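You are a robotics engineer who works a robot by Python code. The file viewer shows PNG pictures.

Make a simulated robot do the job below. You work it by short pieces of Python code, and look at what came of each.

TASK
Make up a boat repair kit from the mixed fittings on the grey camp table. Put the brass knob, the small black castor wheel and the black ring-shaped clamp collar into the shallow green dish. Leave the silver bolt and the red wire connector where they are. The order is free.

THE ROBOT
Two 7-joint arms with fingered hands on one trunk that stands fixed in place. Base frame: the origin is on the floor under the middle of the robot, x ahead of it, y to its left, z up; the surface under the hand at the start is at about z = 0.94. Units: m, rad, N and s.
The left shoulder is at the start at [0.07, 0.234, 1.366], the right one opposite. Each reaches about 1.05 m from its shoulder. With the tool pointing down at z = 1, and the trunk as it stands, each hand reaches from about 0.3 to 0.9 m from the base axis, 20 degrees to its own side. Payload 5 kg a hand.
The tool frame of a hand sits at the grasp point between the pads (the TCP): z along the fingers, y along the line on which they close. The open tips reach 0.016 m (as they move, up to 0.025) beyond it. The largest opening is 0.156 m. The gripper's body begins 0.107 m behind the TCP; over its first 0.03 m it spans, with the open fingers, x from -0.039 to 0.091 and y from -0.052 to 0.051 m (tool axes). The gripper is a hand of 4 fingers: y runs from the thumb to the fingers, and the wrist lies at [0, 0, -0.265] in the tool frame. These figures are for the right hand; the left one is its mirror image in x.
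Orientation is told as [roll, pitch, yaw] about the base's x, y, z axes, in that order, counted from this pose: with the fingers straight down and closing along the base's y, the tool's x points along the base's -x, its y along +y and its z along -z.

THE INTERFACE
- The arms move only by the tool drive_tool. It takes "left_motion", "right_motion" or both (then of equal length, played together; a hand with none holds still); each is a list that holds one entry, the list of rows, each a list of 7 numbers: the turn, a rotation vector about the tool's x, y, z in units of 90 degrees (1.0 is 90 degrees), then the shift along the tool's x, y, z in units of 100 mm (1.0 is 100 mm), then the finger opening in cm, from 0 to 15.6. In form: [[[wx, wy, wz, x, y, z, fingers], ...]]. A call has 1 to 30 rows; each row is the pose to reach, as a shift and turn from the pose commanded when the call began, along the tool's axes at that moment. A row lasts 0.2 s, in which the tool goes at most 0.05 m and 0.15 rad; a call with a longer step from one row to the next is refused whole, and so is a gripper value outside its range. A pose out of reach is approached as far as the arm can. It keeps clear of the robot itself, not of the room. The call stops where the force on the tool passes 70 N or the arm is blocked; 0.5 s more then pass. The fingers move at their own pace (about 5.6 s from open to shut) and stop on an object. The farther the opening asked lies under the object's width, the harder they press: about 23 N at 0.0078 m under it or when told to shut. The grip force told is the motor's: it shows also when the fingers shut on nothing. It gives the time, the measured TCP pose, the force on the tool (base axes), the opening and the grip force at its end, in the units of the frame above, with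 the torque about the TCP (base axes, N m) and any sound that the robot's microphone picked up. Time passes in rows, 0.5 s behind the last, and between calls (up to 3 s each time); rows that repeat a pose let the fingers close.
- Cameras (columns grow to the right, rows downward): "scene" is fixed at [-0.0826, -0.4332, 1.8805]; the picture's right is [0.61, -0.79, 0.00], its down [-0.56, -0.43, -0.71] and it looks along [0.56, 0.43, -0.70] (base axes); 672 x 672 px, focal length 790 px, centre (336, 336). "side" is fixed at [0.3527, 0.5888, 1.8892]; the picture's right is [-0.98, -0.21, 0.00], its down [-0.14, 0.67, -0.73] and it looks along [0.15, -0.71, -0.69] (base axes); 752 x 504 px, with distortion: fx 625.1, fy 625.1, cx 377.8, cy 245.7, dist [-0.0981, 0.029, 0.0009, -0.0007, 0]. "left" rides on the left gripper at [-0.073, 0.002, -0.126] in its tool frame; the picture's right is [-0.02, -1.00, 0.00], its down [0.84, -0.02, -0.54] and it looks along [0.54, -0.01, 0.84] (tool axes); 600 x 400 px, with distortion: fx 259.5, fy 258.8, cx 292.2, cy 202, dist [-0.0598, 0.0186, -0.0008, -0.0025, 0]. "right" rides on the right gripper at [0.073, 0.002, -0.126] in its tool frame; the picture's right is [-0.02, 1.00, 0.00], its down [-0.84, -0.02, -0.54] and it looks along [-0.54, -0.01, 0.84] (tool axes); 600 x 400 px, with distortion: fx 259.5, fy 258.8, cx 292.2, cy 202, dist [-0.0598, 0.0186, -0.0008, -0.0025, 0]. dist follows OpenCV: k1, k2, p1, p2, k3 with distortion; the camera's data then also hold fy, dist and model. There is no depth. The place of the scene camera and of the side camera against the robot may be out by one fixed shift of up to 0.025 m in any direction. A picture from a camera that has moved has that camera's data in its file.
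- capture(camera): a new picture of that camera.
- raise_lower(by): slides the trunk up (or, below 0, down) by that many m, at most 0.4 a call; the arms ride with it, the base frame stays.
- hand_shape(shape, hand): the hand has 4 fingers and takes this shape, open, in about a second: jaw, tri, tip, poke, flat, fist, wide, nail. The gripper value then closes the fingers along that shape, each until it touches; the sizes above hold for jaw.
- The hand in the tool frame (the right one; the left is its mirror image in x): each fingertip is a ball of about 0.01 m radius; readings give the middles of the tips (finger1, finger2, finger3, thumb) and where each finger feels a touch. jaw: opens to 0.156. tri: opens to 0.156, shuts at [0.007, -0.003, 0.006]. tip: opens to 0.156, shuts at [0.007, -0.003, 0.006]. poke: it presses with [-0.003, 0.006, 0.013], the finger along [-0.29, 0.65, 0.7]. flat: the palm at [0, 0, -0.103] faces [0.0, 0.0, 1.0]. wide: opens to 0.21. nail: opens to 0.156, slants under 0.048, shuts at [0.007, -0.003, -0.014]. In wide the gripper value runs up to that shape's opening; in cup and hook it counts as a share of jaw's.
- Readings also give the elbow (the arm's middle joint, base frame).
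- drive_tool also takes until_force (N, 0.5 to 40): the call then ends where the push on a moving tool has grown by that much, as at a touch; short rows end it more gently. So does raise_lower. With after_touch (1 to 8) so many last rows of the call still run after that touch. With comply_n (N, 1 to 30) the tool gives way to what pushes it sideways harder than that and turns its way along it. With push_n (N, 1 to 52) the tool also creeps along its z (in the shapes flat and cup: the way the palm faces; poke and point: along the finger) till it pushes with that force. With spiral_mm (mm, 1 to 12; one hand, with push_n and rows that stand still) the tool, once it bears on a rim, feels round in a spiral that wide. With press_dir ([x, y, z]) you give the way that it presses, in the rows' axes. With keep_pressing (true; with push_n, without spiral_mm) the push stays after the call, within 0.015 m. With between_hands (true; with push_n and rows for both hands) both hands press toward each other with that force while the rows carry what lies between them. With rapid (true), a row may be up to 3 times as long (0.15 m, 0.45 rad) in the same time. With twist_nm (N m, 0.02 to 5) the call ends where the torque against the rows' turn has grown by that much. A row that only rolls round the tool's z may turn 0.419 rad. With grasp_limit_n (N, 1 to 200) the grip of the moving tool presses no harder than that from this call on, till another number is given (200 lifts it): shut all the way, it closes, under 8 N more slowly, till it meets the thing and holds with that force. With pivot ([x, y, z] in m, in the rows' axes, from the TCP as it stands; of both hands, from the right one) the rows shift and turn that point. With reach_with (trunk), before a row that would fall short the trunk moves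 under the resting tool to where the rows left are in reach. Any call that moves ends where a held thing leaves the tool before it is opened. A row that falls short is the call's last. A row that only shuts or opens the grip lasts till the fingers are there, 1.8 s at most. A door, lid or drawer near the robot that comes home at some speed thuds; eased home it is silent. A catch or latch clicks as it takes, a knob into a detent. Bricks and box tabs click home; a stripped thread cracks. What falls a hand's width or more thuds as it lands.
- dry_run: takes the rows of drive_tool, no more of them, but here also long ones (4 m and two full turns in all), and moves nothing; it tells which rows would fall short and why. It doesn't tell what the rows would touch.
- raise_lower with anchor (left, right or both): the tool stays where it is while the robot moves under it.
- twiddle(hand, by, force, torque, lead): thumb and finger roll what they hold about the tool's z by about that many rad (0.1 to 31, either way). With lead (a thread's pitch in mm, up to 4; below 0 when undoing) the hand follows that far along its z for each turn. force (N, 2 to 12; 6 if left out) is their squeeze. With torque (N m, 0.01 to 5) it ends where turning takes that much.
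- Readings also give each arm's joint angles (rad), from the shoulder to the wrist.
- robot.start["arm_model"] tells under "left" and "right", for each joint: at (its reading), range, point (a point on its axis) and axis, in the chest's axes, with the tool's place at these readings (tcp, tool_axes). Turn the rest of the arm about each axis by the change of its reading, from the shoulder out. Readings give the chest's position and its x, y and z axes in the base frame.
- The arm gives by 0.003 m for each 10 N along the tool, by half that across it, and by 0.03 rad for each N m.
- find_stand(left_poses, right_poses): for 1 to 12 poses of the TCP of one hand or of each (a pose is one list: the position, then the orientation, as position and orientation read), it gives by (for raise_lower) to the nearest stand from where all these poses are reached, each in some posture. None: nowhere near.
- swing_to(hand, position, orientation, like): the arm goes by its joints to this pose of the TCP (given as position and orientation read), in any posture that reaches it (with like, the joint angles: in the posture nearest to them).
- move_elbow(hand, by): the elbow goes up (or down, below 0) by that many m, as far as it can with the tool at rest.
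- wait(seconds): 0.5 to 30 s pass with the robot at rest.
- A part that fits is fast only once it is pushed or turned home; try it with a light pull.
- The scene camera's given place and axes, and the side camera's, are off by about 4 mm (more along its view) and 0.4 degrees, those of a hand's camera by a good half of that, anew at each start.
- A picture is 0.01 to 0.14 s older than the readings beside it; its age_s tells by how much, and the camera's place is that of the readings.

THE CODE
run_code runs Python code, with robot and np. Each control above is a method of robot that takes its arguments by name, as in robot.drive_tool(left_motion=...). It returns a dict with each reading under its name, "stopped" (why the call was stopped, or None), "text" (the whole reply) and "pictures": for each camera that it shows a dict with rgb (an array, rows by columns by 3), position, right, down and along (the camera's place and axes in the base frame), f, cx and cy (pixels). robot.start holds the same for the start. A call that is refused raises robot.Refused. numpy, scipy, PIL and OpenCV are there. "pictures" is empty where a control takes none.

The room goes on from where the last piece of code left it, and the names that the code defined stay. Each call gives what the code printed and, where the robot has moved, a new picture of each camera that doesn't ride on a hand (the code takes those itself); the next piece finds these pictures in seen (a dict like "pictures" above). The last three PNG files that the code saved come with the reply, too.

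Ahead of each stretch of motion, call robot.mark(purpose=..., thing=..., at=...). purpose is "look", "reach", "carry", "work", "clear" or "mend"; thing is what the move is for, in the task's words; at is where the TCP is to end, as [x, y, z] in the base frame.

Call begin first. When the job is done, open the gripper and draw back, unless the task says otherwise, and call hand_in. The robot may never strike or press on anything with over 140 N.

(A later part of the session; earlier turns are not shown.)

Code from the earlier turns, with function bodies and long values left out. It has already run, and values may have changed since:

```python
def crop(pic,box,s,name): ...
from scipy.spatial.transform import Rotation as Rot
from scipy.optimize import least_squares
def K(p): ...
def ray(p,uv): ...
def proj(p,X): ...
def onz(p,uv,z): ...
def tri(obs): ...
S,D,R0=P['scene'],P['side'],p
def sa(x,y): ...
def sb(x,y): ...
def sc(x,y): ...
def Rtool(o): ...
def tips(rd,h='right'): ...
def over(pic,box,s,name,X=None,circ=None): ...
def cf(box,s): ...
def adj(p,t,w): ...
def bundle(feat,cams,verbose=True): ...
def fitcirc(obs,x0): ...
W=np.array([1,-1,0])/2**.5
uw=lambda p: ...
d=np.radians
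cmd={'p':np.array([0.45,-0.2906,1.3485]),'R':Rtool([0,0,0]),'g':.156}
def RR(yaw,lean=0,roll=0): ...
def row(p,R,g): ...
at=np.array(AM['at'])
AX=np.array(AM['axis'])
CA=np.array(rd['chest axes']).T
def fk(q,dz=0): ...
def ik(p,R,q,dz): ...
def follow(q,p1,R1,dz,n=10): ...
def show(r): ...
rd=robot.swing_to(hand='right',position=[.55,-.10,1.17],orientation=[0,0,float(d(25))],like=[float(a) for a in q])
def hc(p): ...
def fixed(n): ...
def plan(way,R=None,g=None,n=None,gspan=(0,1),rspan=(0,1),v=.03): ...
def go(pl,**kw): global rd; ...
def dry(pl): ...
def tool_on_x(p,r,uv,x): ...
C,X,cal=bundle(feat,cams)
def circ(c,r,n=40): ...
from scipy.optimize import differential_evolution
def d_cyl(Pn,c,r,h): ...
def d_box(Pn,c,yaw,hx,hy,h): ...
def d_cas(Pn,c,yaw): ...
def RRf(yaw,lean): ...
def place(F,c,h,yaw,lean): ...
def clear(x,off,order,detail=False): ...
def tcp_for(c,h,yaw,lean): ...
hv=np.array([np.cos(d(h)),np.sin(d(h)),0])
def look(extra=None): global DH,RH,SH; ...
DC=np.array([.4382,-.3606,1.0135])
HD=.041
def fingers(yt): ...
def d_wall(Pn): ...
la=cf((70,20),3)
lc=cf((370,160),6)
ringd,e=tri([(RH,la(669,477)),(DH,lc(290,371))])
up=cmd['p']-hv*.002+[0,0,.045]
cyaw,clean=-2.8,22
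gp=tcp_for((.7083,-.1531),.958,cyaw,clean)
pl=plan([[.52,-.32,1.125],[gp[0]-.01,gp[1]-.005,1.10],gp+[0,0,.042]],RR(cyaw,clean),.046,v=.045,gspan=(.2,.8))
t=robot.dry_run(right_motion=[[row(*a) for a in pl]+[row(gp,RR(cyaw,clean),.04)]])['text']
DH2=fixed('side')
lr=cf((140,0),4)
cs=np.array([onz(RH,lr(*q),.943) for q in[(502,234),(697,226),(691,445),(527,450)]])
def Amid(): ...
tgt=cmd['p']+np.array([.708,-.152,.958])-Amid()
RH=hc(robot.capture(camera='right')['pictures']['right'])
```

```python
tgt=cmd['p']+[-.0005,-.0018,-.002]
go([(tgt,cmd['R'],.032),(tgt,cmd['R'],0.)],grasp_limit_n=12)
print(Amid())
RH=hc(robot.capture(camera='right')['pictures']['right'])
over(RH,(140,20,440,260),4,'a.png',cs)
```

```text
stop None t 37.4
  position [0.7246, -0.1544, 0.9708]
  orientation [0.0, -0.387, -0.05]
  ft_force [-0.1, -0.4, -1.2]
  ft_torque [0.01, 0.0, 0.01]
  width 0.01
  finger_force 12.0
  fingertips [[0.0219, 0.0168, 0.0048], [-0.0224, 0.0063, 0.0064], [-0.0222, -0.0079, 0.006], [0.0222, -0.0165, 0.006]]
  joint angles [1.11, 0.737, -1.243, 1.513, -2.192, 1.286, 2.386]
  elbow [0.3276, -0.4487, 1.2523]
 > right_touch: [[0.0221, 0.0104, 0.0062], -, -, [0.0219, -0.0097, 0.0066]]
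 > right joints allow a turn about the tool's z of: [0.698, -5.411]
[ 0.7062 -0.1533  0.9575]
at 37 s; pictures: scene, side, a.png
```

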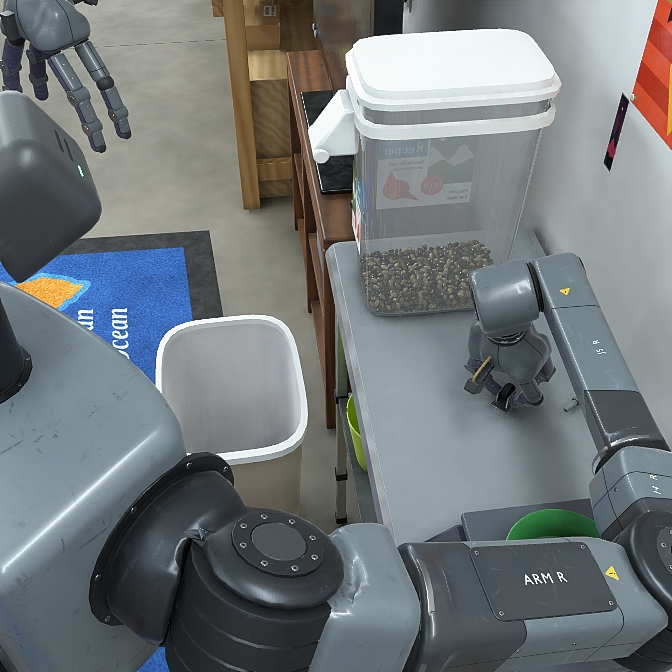

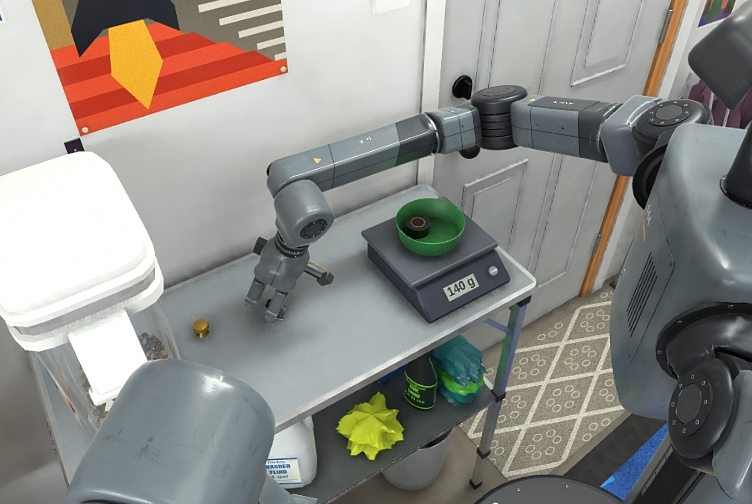

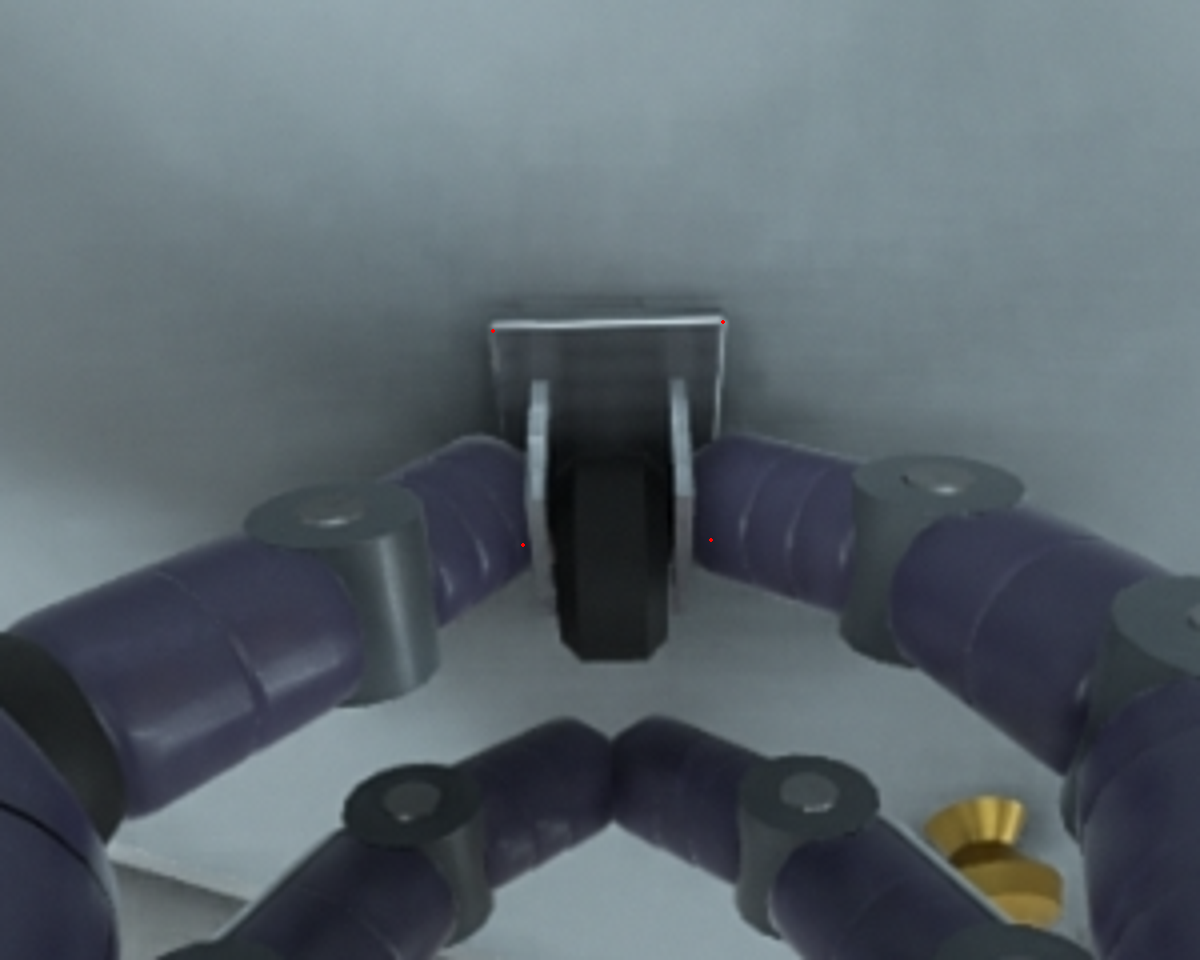

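```python
DC=np.array([.4387,-.3608,1.0135])
offA=cmd['R'].T@(Amid()-cmd['p']);print(offA)
Rc=RR(-3,24)
Atg=DC+[-.022,-.002,.0165]
fp=Atg-Rc@offA;p0=cmd['p']
pl=plan([p0+[0,0,.07],[.63,-.22,1.14],[fp[0],fp[1],1.145],fp+[0,0,.055]],Rc,v=.04)
t=robot.dry_run(right_motion=[[row(*a) for a in pl]+[row(fp,Rc,0)]])['text'];print(len(pl),t)
assert t.startswith('every')
robot.mark(purpose='carry',thing='small black castor wheel',at=fp.tolist())
go(pl);print(Amid(),Atg)
def rect(c,yaw,z): return np.array([[c[0],c[1],z]+Rot.from_euler('z',d(yaw)).apply([a,b,0]) for a in np.linspace(-.0195,.0195,5) for b in(-.0145,.0145)])
look(np.vstack([circ(ringd,.0255),rect(Atg+[.0016,0,0],-3,1.0135)]))
```

```text
[0.023  0.0006 0.0059]
18 every row is in reach
right fingertips at the last pose, as now bent (base frame): [[0.418, -0.346, 1.031], [0.458, -0.36, 1.048], [0.457, -0.374, 1.048], [0.417, -0.38, 1.03]]
stop None t 41.4
  position [0.4355, -0.3632, 1.0984]
  orientation [0.002, -0.417, -0.052]
  ft_force [-0.1, 0.8, -0.2]
  ft_torque [-0.04, -0.01, 0.01]
  width 0.01
  finger_force 11.9
  fingertips [[0.0219, 0.0168, 0.0048], [-0.0224, 0.0063, 0.0064], [-0.0222, -0.0079, 0.006], [0.0222, -0.0165, 0.006]]
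  joint angles [1.105, 2.005, -1.204, 2.442, -1.737, 1.03, 2.175]
  elbow [-0.0334, -0.5635, 1.4306]
 > right_touch: [[0.0224, 0.0102, 0.0047], -, -, [0.0221, -0.0093, 0.0057]]
 > right joints allow a turn about the tool's z of: [0.873, -5.061]
[ 0.4176 -0.3621  1.0845] [ 0.4167 -0.3628  1.03  ]
at 41 s; pictures: scene, side, a.png, b.png, c.png
```

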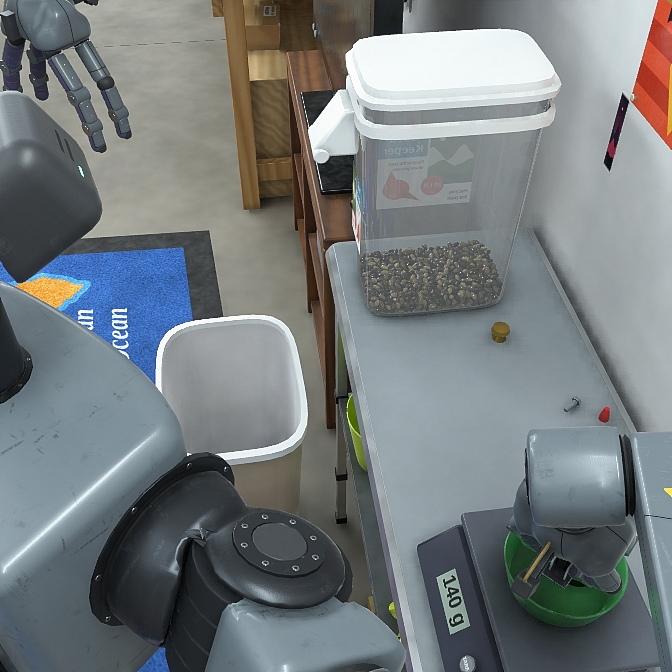

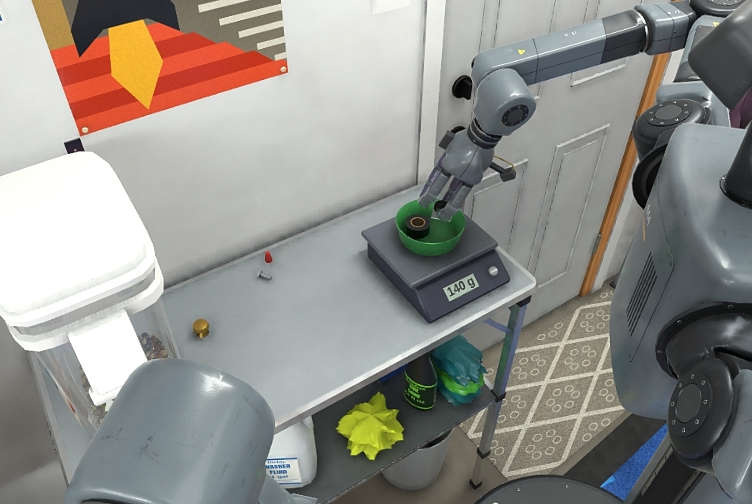

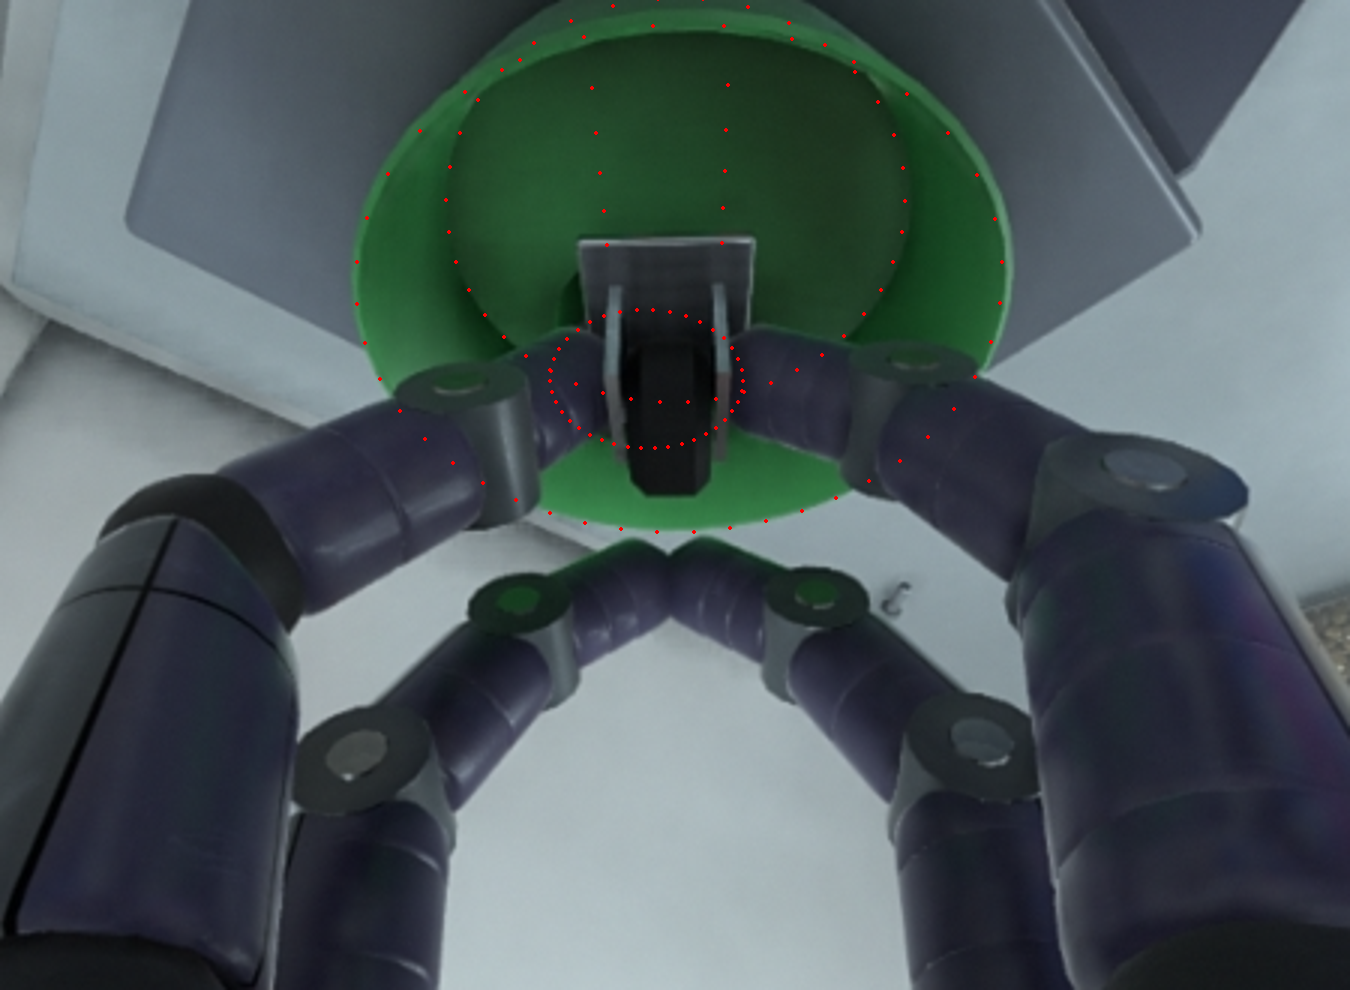

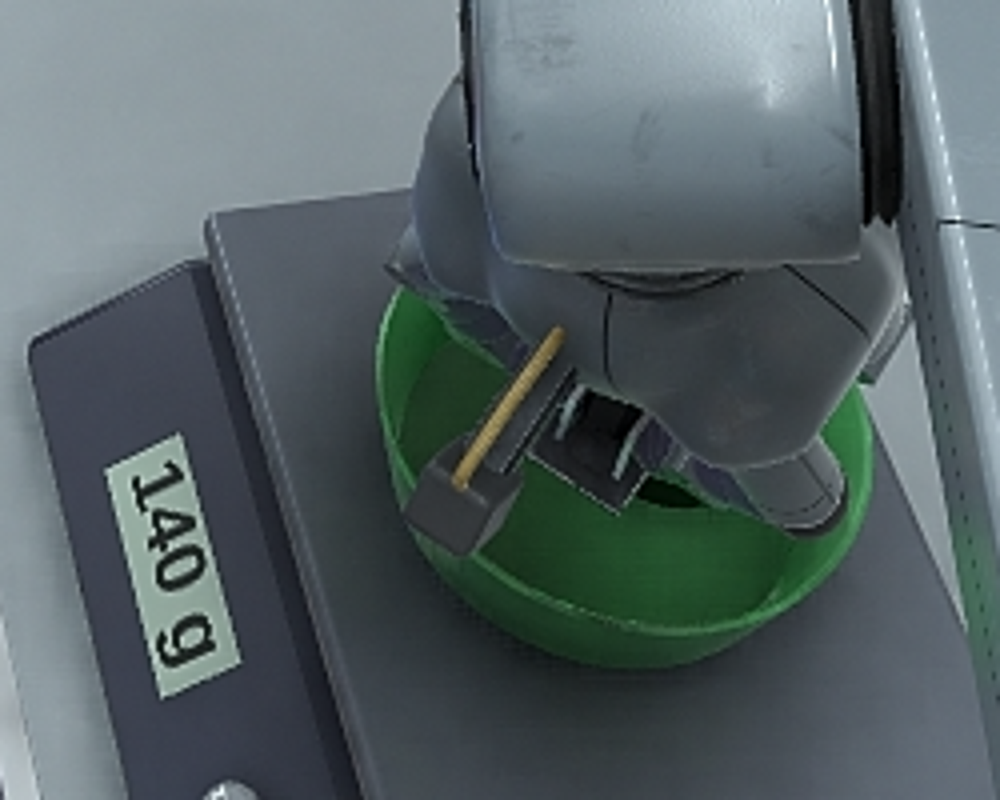

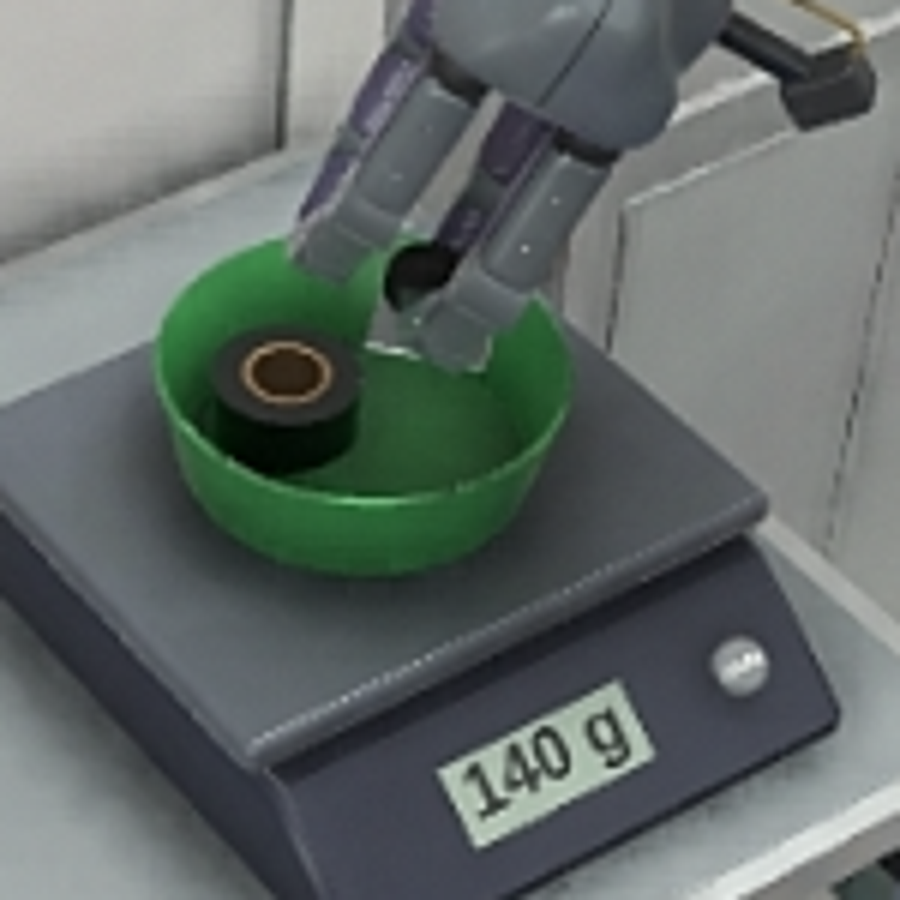

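```python
tgt=cmd['p']+Atg+[-.001,0,0]-Amid()
go(plan([tgt+[-.002,0,.03],tgt],n=6),until_force=3)
print(Amid(),Atg)
look(np.vstack([circ(ringd,.0255),rect(Atg+[.0006,0,0],-3,1.0155)]))
```

```text
stop None t 44.1
  position [0.433, -0.3647, 1.0447]
  orientation [0.0, -0.417, -0.052]
  ft_force [0.4, 0.2, -0.2]
  ft_torque [-0.01, 0.02, -0.03]
  width 0.01
  finger_force 12.1
  fingertips [[0.0219, 0.0168, 0.0048], [-0.0224, 0.0063, 0.0064], [-0.0222, -0.0079, 0.006], [0.0222, -0.0165, 0.006]]
  joint angles [1.026, 1.957, -1.285, 2.421, -1.883, 0.93, 2.246]
  elbow [-0.0162, -0.5695, 1.4291]
 > right_touch: [[0.0223, 0.0106, 0.0052], -, -, [0.022, -0.0097, 0.0059]]
 > right joints allow a turn about the tool's z of: [0.698, -5.236]
[ 0.4151 -0.3636  1.0308] [ 0.4167 -0.3628  1.03  ]
at 44 s; pictures: scene, side, a.png, b.png, c.png
```

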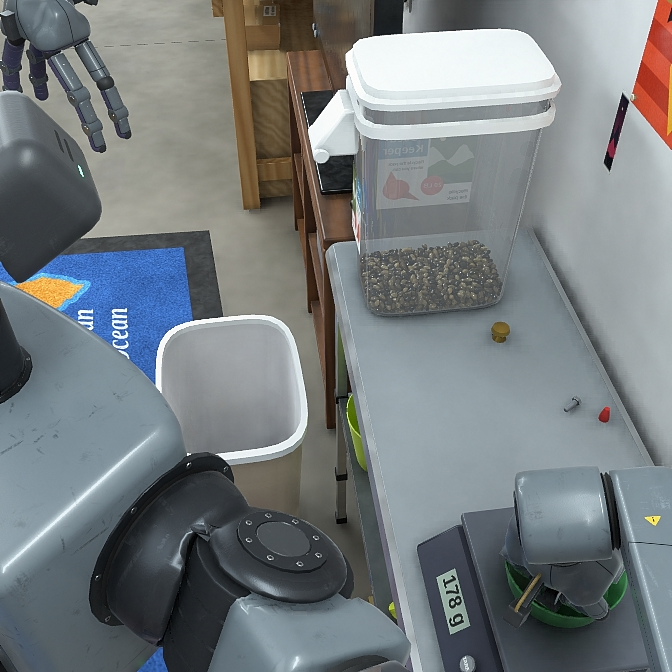

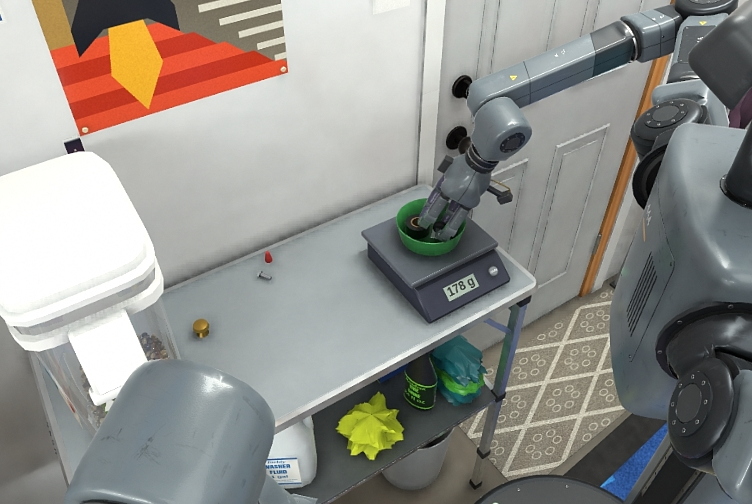

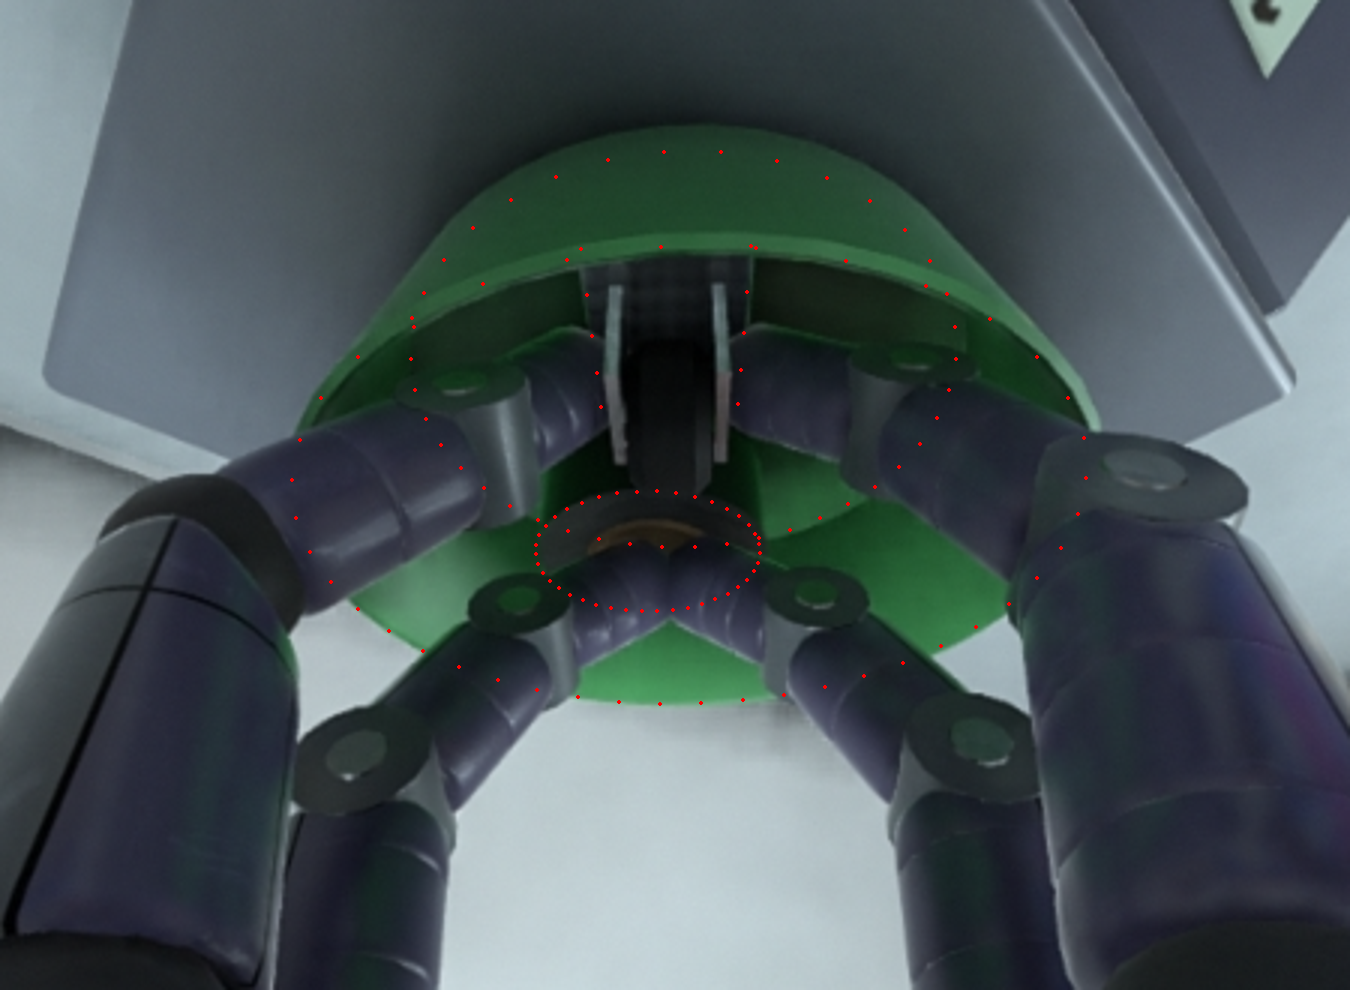

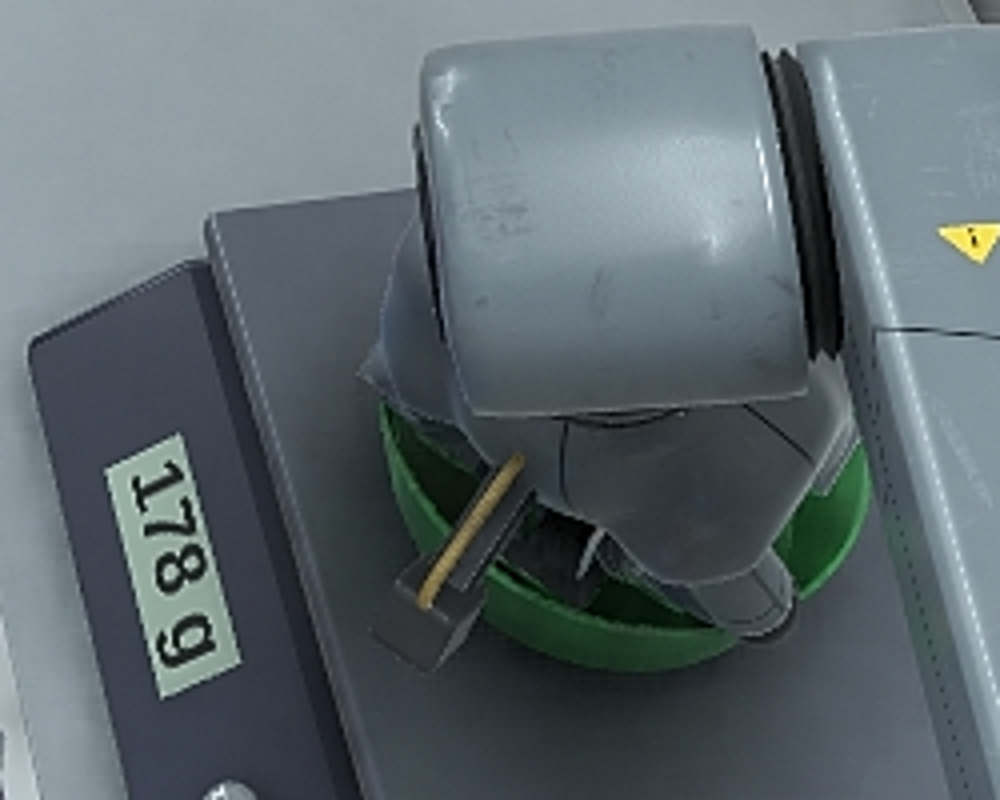

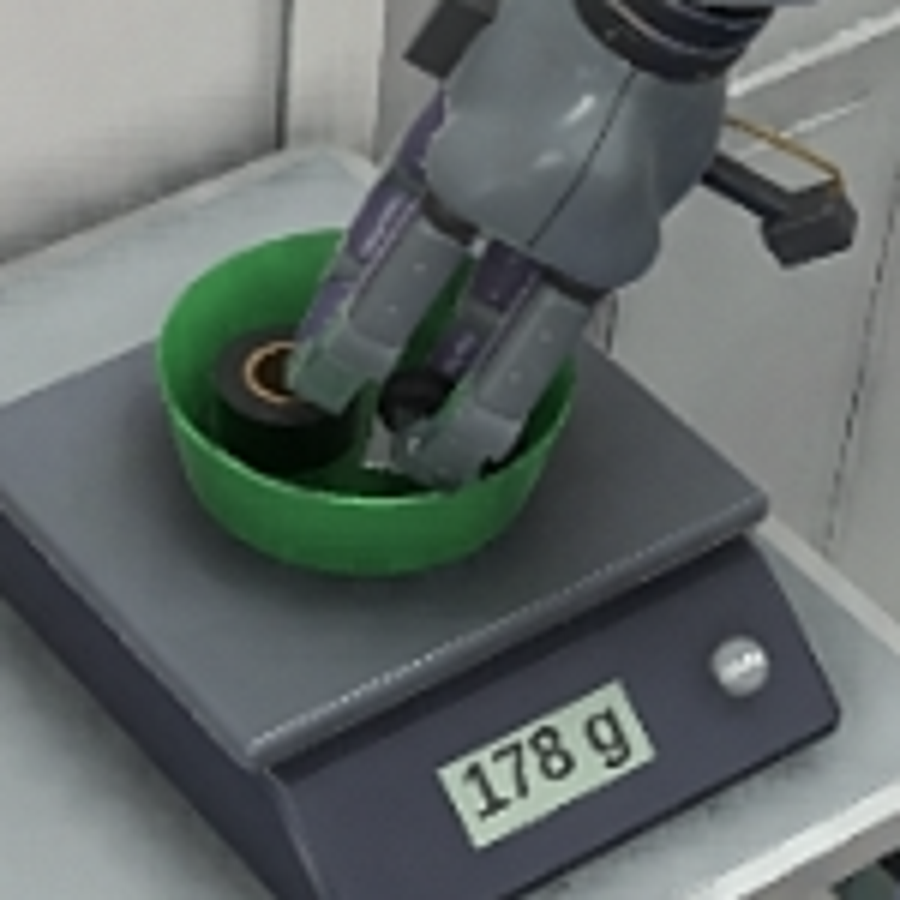

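```python
up=cmd['p']+[.003,0,.05]
robot.mark(purpose='clear',thing='small black castor wheel',at=up.tolist())
go([(cmd['p'],cmd['R'],.026)])
assert rd['right_width']>.023 and not rd['stopped']
go(plan([up],n=5))
look(np.vstack([circ(ringd,.0255),rect(Atg+[.0006,0,0],-3,1.0155)]))
```

```text
stop None t 46.0
  position [0.4327, -0.3645, 1.0448]
  orientation [0.002, -0.417, -0.052]
  ft_force [0.2, 0.6, -0.4]
  ft_torque [0.01, 0.0, 0.0]
  width 0.0256
  finger_force 0.0
  fingertips [[0.0225, 0.0229, 0.0054], [-0.0223, 0.0215, 0.0058], [-0.0212, -0.0212, 0.006], [0.022, -0.0219, 0.0057]]
  joint angles [1.026, 1.957, -1.285, 2.421, -1.883, 0.93, 2.246]
  elbow [-0.0131, -0.5683, 1.4271]
 > right_mean force: [0.32, 0.3, 0.19]
 > right joints allow a turn about the tool's z of: [0.698, -5.236]
stop None t 47.5
  position [0.4366, -0.3644, 1.0946]
  orientation [0.002, -0.417, -0.052]
  ft_force [-0.5, -0.7, 0.0]
  ft_torque [0.0, 0.01, -0.01]
  width 0.0256
  finger_force 0.1
  fingertips [[0.0226, 0.0227, 0.0064], [-0.0218, 0.0214, 0.0055], [-0.0221, -0.0218, 0.0057], [0.022, -0.0219, 0.0057]]
  joint angles [1.107, 1.995, -1.216, 2.435, -1.749, 1.026, 2.178]
  elbow [-0.0284, -0.5661, 1.43]
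 > right joints allow a turn about the tool's z of: [0.873, -5.061]
at 47 s; pictures: scene, side, a.png, b.png, c.png
```

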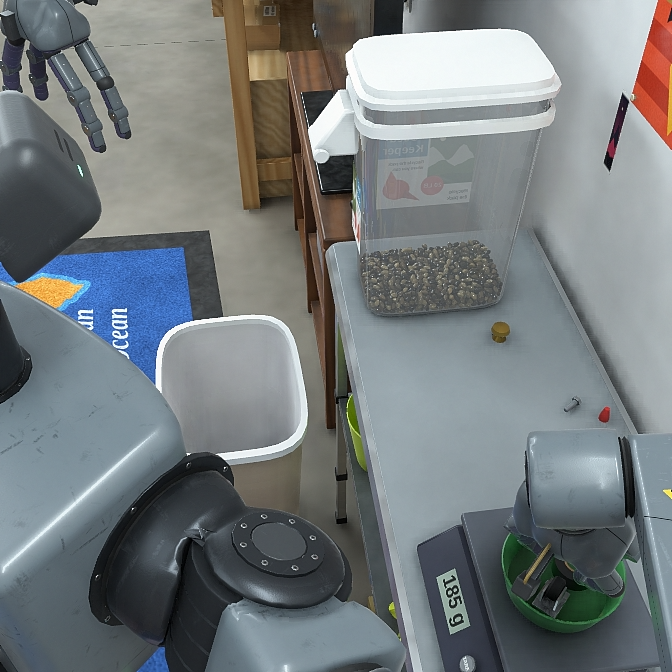

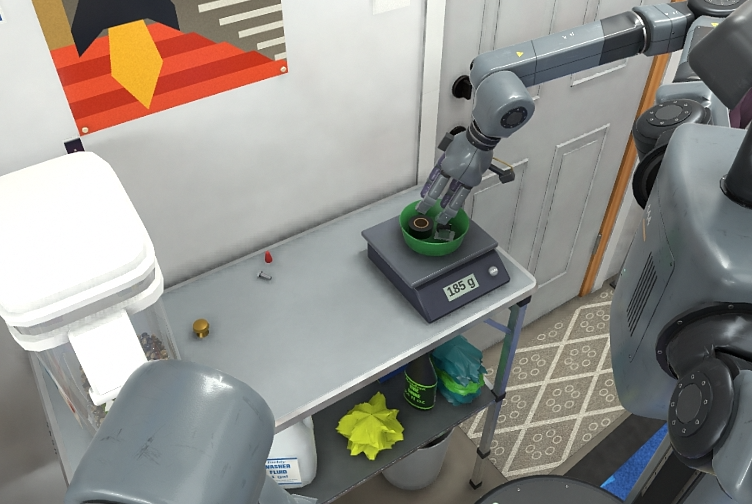

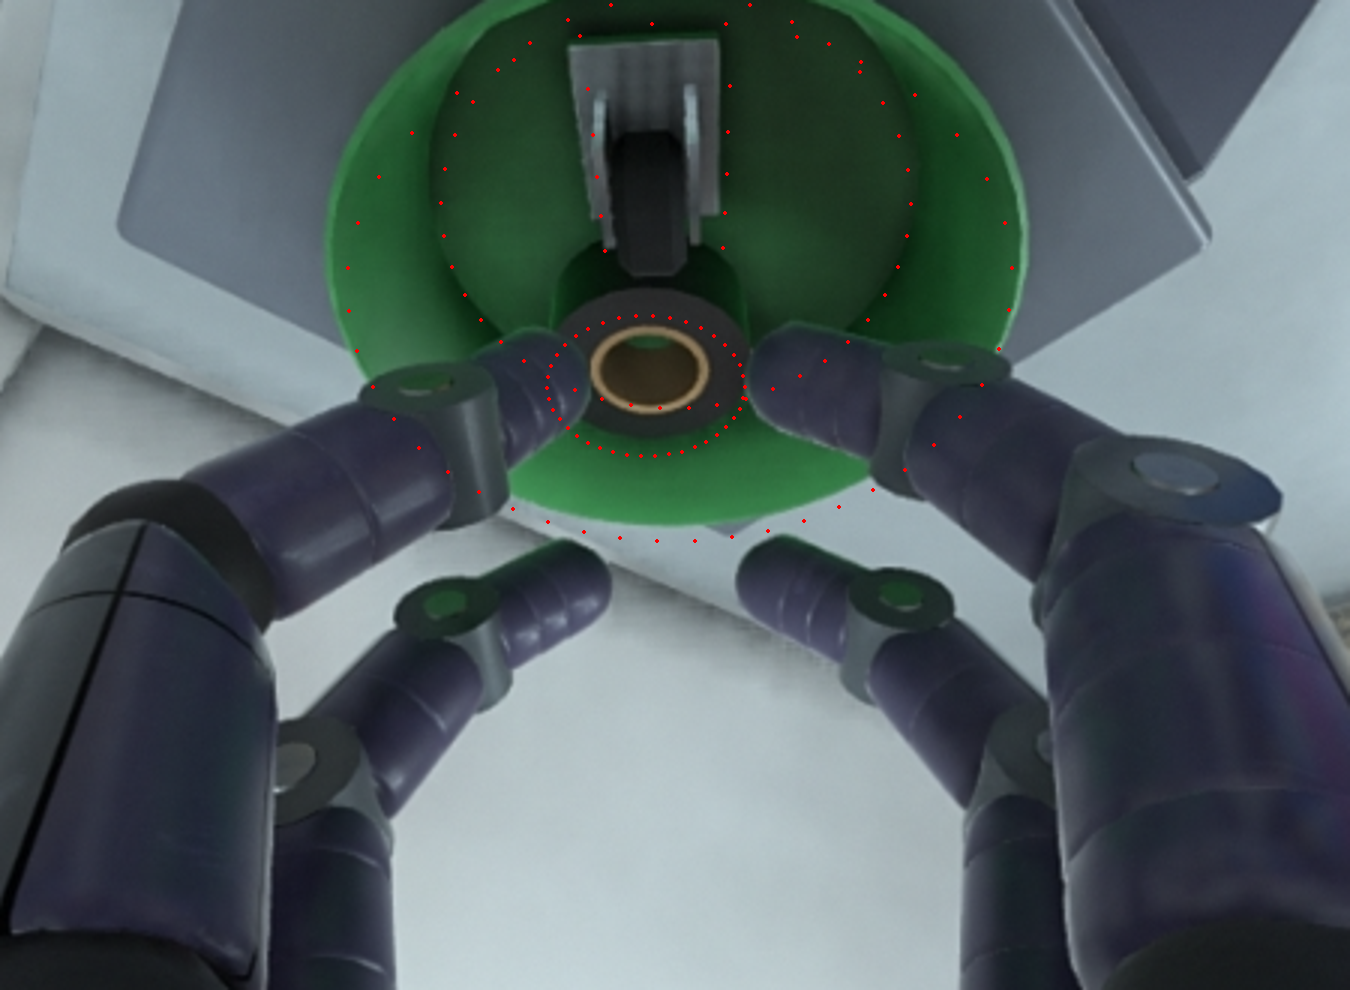

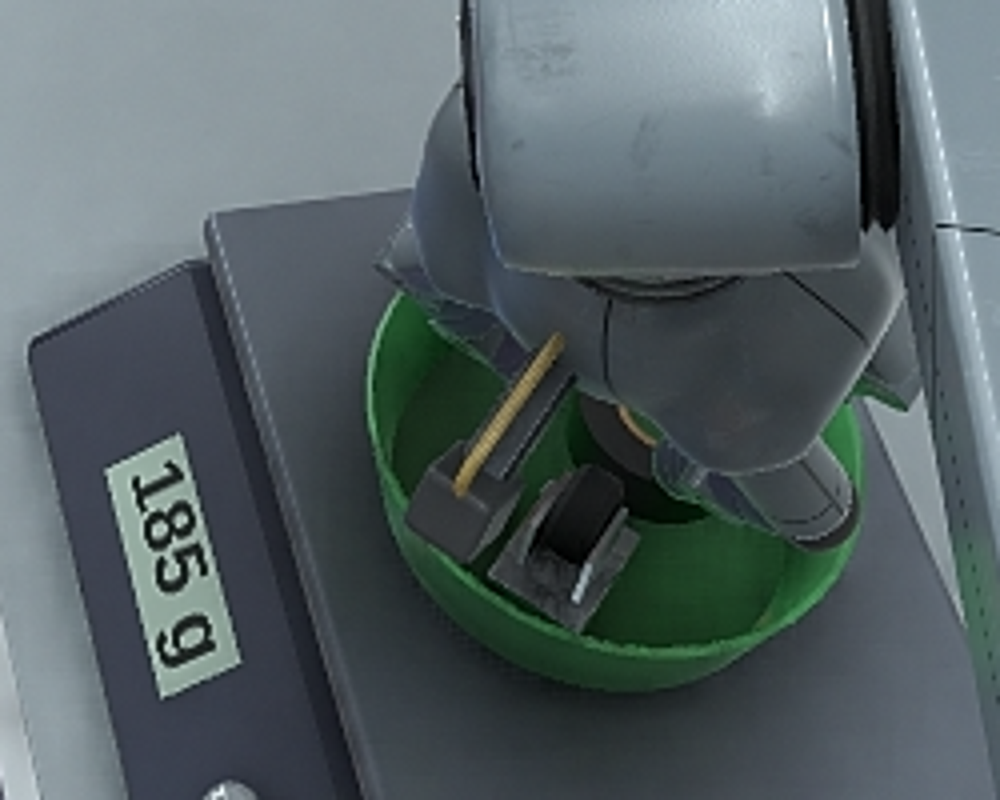

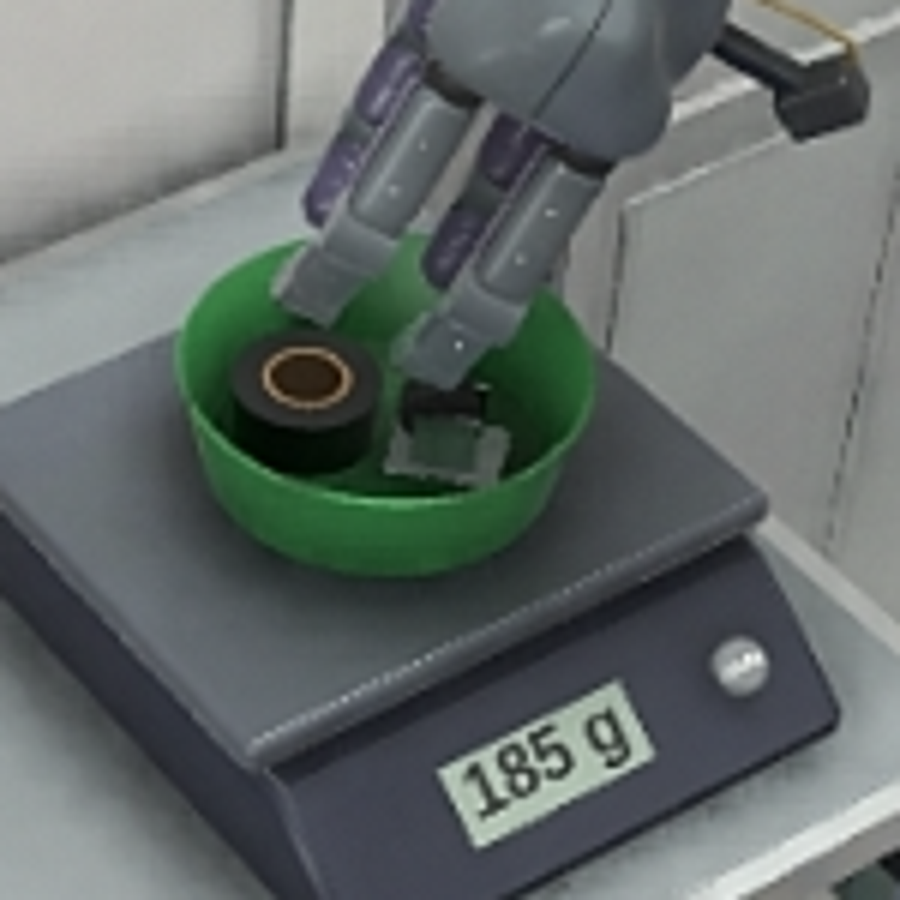

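```python
C['RH']=RH;C['SH']=SH;C['DH']=DH;lb=cf((410,460),4)
rim=[('RH',la(*q)) for q in[(329,240),(1024,240),(670,523),(385,85),(960,80),(560,510),(800,497)]]+[('DH',lc(*q)) for q in[(178,360),(592,375),(385,503),(240,462),(520,468)]]+[('SH',lb(*q)) for q in[(369,395),(650,648),(470,578),(780,620)]]
pp=[onz(C[c],uv,1.0545) for c,uv in rim]
s=least_squares(lambda x:[np.linalg.norm(p[:2]-x[:2])-x[2] for p in pp],[.43,-.36,.069]);print(s.x,np.round(s.fun*1000,1))
DC0=DC.copy();DC=np.array([*s.x[:2],1.0135])
ringd=tri([(RH,la(650,370)),(DH,lc(309,376))])[0];print('ring',ringd-DC)
cs=np.array([onz(RH,la(*q),1.0155) for q in[(569,46),(719,40),(718,214),(592,218)]]);casd=cs.mean(0);cyd=np.degrees(np.arctan2(*((cs[2]+cs[3]-cs[0]-cs[1])[[1,0]])));print('castor',casd-DC,cyd)
def fingers2(yt,e=.008):
    out=list(fingers(yt))
    for x,sg,th in [(.022,1,0),(-.022,1,0),(-.022,-1,0),(.022,-1,1)]:
        yd=.045+(yt-.023)*.76-(.007 if th else 0);zd=-.0145-(.003 if th else 0);ym=.058+(yt-.023)*.4+(.004 if th else 0)
        for sx in(-1,1):
            b=np.array([x+sx*.007,sg*(yd+e),zd+.003,.003]);c=np.array([x+sx*.008,sg*(ym+e+.001),-.051,.003]);a=np.array([x+sx*.005,sg*(yt+.006),.009,.003])
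            out+=[b+(c-b)*s for s in(0,.1,.2,.3,.4,.5,.6,.8,1)]+[a,(a+b)/2]
    return np.array(out)
for nm,F in(('old',fingers(.0225)),('box',fingers2(.0225))):
    print(nm,(d_wall(place(F,np.array([.4149,-.3635])-DC[:2],.0173,-3,24))-F[:,3]).min())
F=fingers2(.026);print('ring case',(d_wall(place(F,(-.0195,-.0005),.0135,0,0))-F[:,3]).min())
```

```text
[ 0.4312 -0.361   0.0682] [ 1.   1.1 -1.2  1.9  0.9 -0.2 -3.5  2.1 -0.3  0.1  2.6 -3.4  0.6 -1.
 -0.5 -0.2]
ring [ 0.0269 -0.0086  0.0221]
castor [-0.023  -0.0037  0.002 ] -1.7654322463407932
old 0.001804013444747567
box -0.001394945580414854
ring case -0.0038384864608713566
at 47 s; pictures: none, as the robot has not moved
```

```python
Fo=fingers2(.0265);Fc=fingers2(.007);Fc=Fc[Fc[:,0]<0];Fm=fingers2(.017);Fm=Fm[Fm[:,0]<0];FK2=np.vstack([Fo,Fc,Fm])
def ck(x,detail=False,hk=.017):
    A=place(FK2,x[:2],hk,x[2],x[3]);rg=(ringd-DC)[:2];c=(casd-DC)[:2]
    o={'wall':(d_wall(A)-FK2[:,3]).min(),'ring':(d_cyl(A,rg,.0255,.0222)-FK2[:,3]).min(),'cas':(d_cas(A,c,cyd)-FK2[:,3]).min(),
       'KR':np.linalg.norm(x[:2]-rg)-.041,'KC':d_cas(np.array([[*x[:2],0]]),c,cyd)[0]-.0155,'KW':.0605-.0155-np.linalg.norm(x[:2])}
    return {a:round(float(b)*1000,1) for a,b in o.items()} if detail else -min(o.values())
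for ln in(40,45,50,53,56):
    s=differential_evolution(lambda z:ck(np.array([*z,ln])),[(-.03,.03),(.01,.045),(50,110)],seed=1,maxiter=50,popsize=12,polish=False)
    camh=min((RRf(0,ln)@(np.array(v)-[.022,0,.0055]))[2] for v in([.091,0,-.135],[.08,0,-.118]))+.017
    print(ln,s.x,ck(np.array([*s.x,ln]),True),'cam h',round(camh,3))
q=np.array(rd['right_joint angles'])
for yw,ln,c,z in[(45,52,X['knobtop'],1.0),(45,52,X['knobtop'],.958),(35,52,X['knobtop'],.958),(85,52,DC+[.003,.036,0],1.10),(85,52,DC+[.003,.036,0],1.03)]:
    q,e=follow(q,tcp_for(c,z,yw,ln),RR(yw,ln),0);pt=fk(q)[2];print(yw,np.round(q,2),round(e,2),'elbow',pt[3],'fore',pt[4],'wrist',pt[5],uw(pt[5]))
```

```text
40 [-0.0037  0.0233 98.4391] {'wall': -4.2, 'ring': -4.2, 'cas': -4.2, 'KR': 3.2, 'KC': -2.4, 'KW': 21.4} cam h 0.074
45 [ -0.0077   0.0399 103.6599] {'wall': -1.9, 'ring': 10.3, 'cas': 3.0, 'KR': 18.6, 'KC': 14.0, 'KW': 4.4} cam h 0.063
50 [-0.0044  0.0379 97.875 ] {'wall': -1.3, 'ring': 4.0, 'cas': 2.2, 'KR': 15.0, 'KC': 12.1, 'KW': 6.9} cam h 0.052
53 [ 0.0023  0.0411 85.6534] {'wall': -3.8, 'ring': 0.2, 'cas': 7.1, 'KR': 14.5, 'KC': 15.8, 'KW': 3.8} cam h 0.045
56 [ 0.011   0.0417 74.1145] {'wall': -4.3, 'ring': -3.3, 'cas': 11.3, 'KR': 11.7, 'KC': 18.8, 'KW': 1.9} cam h 0.038
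45 [ 1.01  0.68 -1.17  1.21 -1.53  0.61  0.99] 0.0 elbow [ 0.3232 -0.4321  1.2209] fore [ 0.4553 -0.4     1.1907] wrist [ 0.6868 -0.2168  1.1836] [0.332 0.639 1.184]
45 [ 0.95  0.65 -1.16  1.14 -1.5   0.57  0.9 ] 0.0 elbow [ 0.3202 -0.4213  1.2025] fore [ 0.4506 -0.3928  1.1629] wrist [ 0.6868 -0.2168  1.1416] [0.332 0.639 1.142]
35 [ 1.01  0.68 -1.25  1.24 -1.82  0.49  1.39] 0.0 elbow [ 0.3236 -0.4306  1.2195] fore [ 0.452  -0.3911  1.1831] wrist [ 0.6645 -0.1902  1.1416] [0.335 0.604 1.142]
85 [ 0.65  1.92 -1.15  2.   -0.45  1.1  -0.33] 0.0 elbow [ 0.0254 -0.5747  1.4465] fore [ 0.1462 -0.5923  1.3796] wrist [ 0.4169 -0.5235  1.2836] [-0.075  0.665  1.284]
85 [ 0.6   1.82 -1.23  1.94 -0.47  1.02 -0.42] 0.0 elbow [ 0.0471 -0.5821  1.4188] fore [ 0.1589 -0.5968  1.3372] wrist [ 0.4169 -0.5235  1.2136] [-0.075  0.665  1.214]
at 47 s; pictures: none, as the robot has not moved
```

```python
Fo=fingers2(.025);FK2=np.vstack([Fo,Fc,Fm])
for ln in(34,38,41,44,47,50):
    s=differential_evolution(lambda z:ck(np.array([*z,ln]),hk=.021),[(-.03,.03),(.01,.045),(50,100)],seed=1,maxiter=50,popsize=12,polish=False)
    A=place(FK2,s.x[:2],.021,s.x[2],ln);dd=d_wall(A)-FK2[:,3]
    print(ln,s.x,ck(np.array([*s.x,ln]),True,.021),[FK2[i,:3].round(3).tolist() for i in np.argsort(dd)[:3]])
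def axes(q):
    Rm=np.eye(3);o=[]
    for i in range(7):
        o.append(CA@Rm@AX[i]);Rm=Rm@Rot.from_rotvec(AX[i]/np.linalg.norm(AX[i])*(q[i]-at[i])).as_matrix()
    return o
def link(q):
    pt=fk(q)[2];ax=axes(q);a=-ax[5];f=ax[4];n=np.cross(a,f)
    return np.array([pt[5]+a*.11+.036*(f*np.cos(t)+n*np.sin(t)) for t in np.linspace(0,2*np.pi,12)]+[pt[4]+.045*(a*np.cos(t)+n*np.sin(t)) for t in np.linspace(0,2*np.pi,12)])
q=np.array(rd['right_joint angles'])
over(DH,(430,0,752,200),3,'a.png',link(q))
for j1 in(None,1.1):
  for yw,ln,z in[(75,45,1.09),(85,45,1.09),(85,45,1.034),(95,45,1.034)]:
    q,e=follow(np.array(rd['right_joint angles']),tcp_for(DC+[0,.038,0],z,yw,ln),RR(yw,ln),0)
    if j1 is None:
        q[0]=.7;q[2]=-1.2;q,e=ik(tcp_for(DC+[0,.038,0],z,yw,ln),RR(yw,ln),q,0)
    L=link(q);print(yw,np.round(q,2),uw(L[np.argmax(L@W)]))
crop(D,(390,0,520,230),4,'b.png')
```

```text
34 [-0.0017  0.022  94.2191] {'wall': -4.1, 'ring': -4.1, 'cas': -4.1, 'KR': 0.9, 'KC': -3.7, 'KW': 22.9} [[-0.022, 0.026, 0.006], [-0.022, -0.026, 0.006], [-0.022, 0.018, 0.006]]
38 [ 0.0132  0.039  75.9791] {'wall': -0.1, 'ring': 3.8, 'cas': 18.3, 'KR': 8.6, 'KC': 17.5, 'KW': 3.8} [[0.015, 0.055, -0.012], [-0.022, 0.008, 0.006], [0.017, -0.031, 0.009]]
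41 [ 0.0094  0.0396 81.0937] {'wall': 0.4, 'ring': 4.9, 'cas': 13.5, 'KR': 10.3, 'KC': 16.4, 'KW': 4.3} [[-0.022, 0.008, 0.006], [0.017, -0.031, 0.009], [0.015, 0.055, -0.012]]
44 [ 0.0018  0.0349 89.9975] {'wall': 1.4, 'ring': 3.1, 'cas': 4.4, 'KR': 9.2, 'KC': 9.6, 'KW': 10.1} [[-0.022, 0.018, 0.006], [-0.022, -0.018, 0.006], [-0.022, -0.008, 0.006]]
47 [-0.0036  0.0346 96.6792] {'wall': 1.7, 'ring': 4.4, 'cas': 1.9, 'KR': 11.9, 'KC': 8.9, 'KW': 10.2} [[0.03, -0.062, -0.036], [0.03, 0.062, -0.035], [0.015, 0.055, -0.012]]
50 [-0.0015  0.0364 92.8902] {'wall': 1.0, 'ring': 3.3, 'cas': 3.1, 'KR': 12.2, 'KC': 10.7, 'KW': 8.6} [[0.03, -0.062, -0.036], [0.03, 0.062, -0.035], [0.015, 0.055, -0.012]]
75 [ 0.85  1.98 -1.3   2.12 -0.62  0.94 -0.08] [-0.144  0.686  1.23 ]
85 [ 0.81  1.89 -1.23  2.03 -0.65  1.08 -0.16] [-0.124  0.716  1.232]
85 [ 0.74  1.83 -1.27  1.99 -0.66  1.   -0.24] [-0.128  0.709  1.174]
95 [ 0.73  1.74 -1.21  1.9  -0.73  1.16 -0.29] [-0.103  0.738  1.178]
75 [ 1.43  1.93 -1.75  2.09 -0.85  1.07  0.09] [-0.135  0.7    1.236]
85 [ 1.41  1.85 -1.72  2.   -0.83  1.19 -0.03] [-0.117  0.725  1.236]
85 [ 1.37  1.8  -1.81  1.97 -0.83  1.09 -0.13] [-0.122  0.718  1.177]
95 [ 1.35  1.72 -1.77  1.89 -0.83  1.22 -0.23] [-0.099  0.742  1.179]
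at 47 s; pictures: a.png, b.png
```

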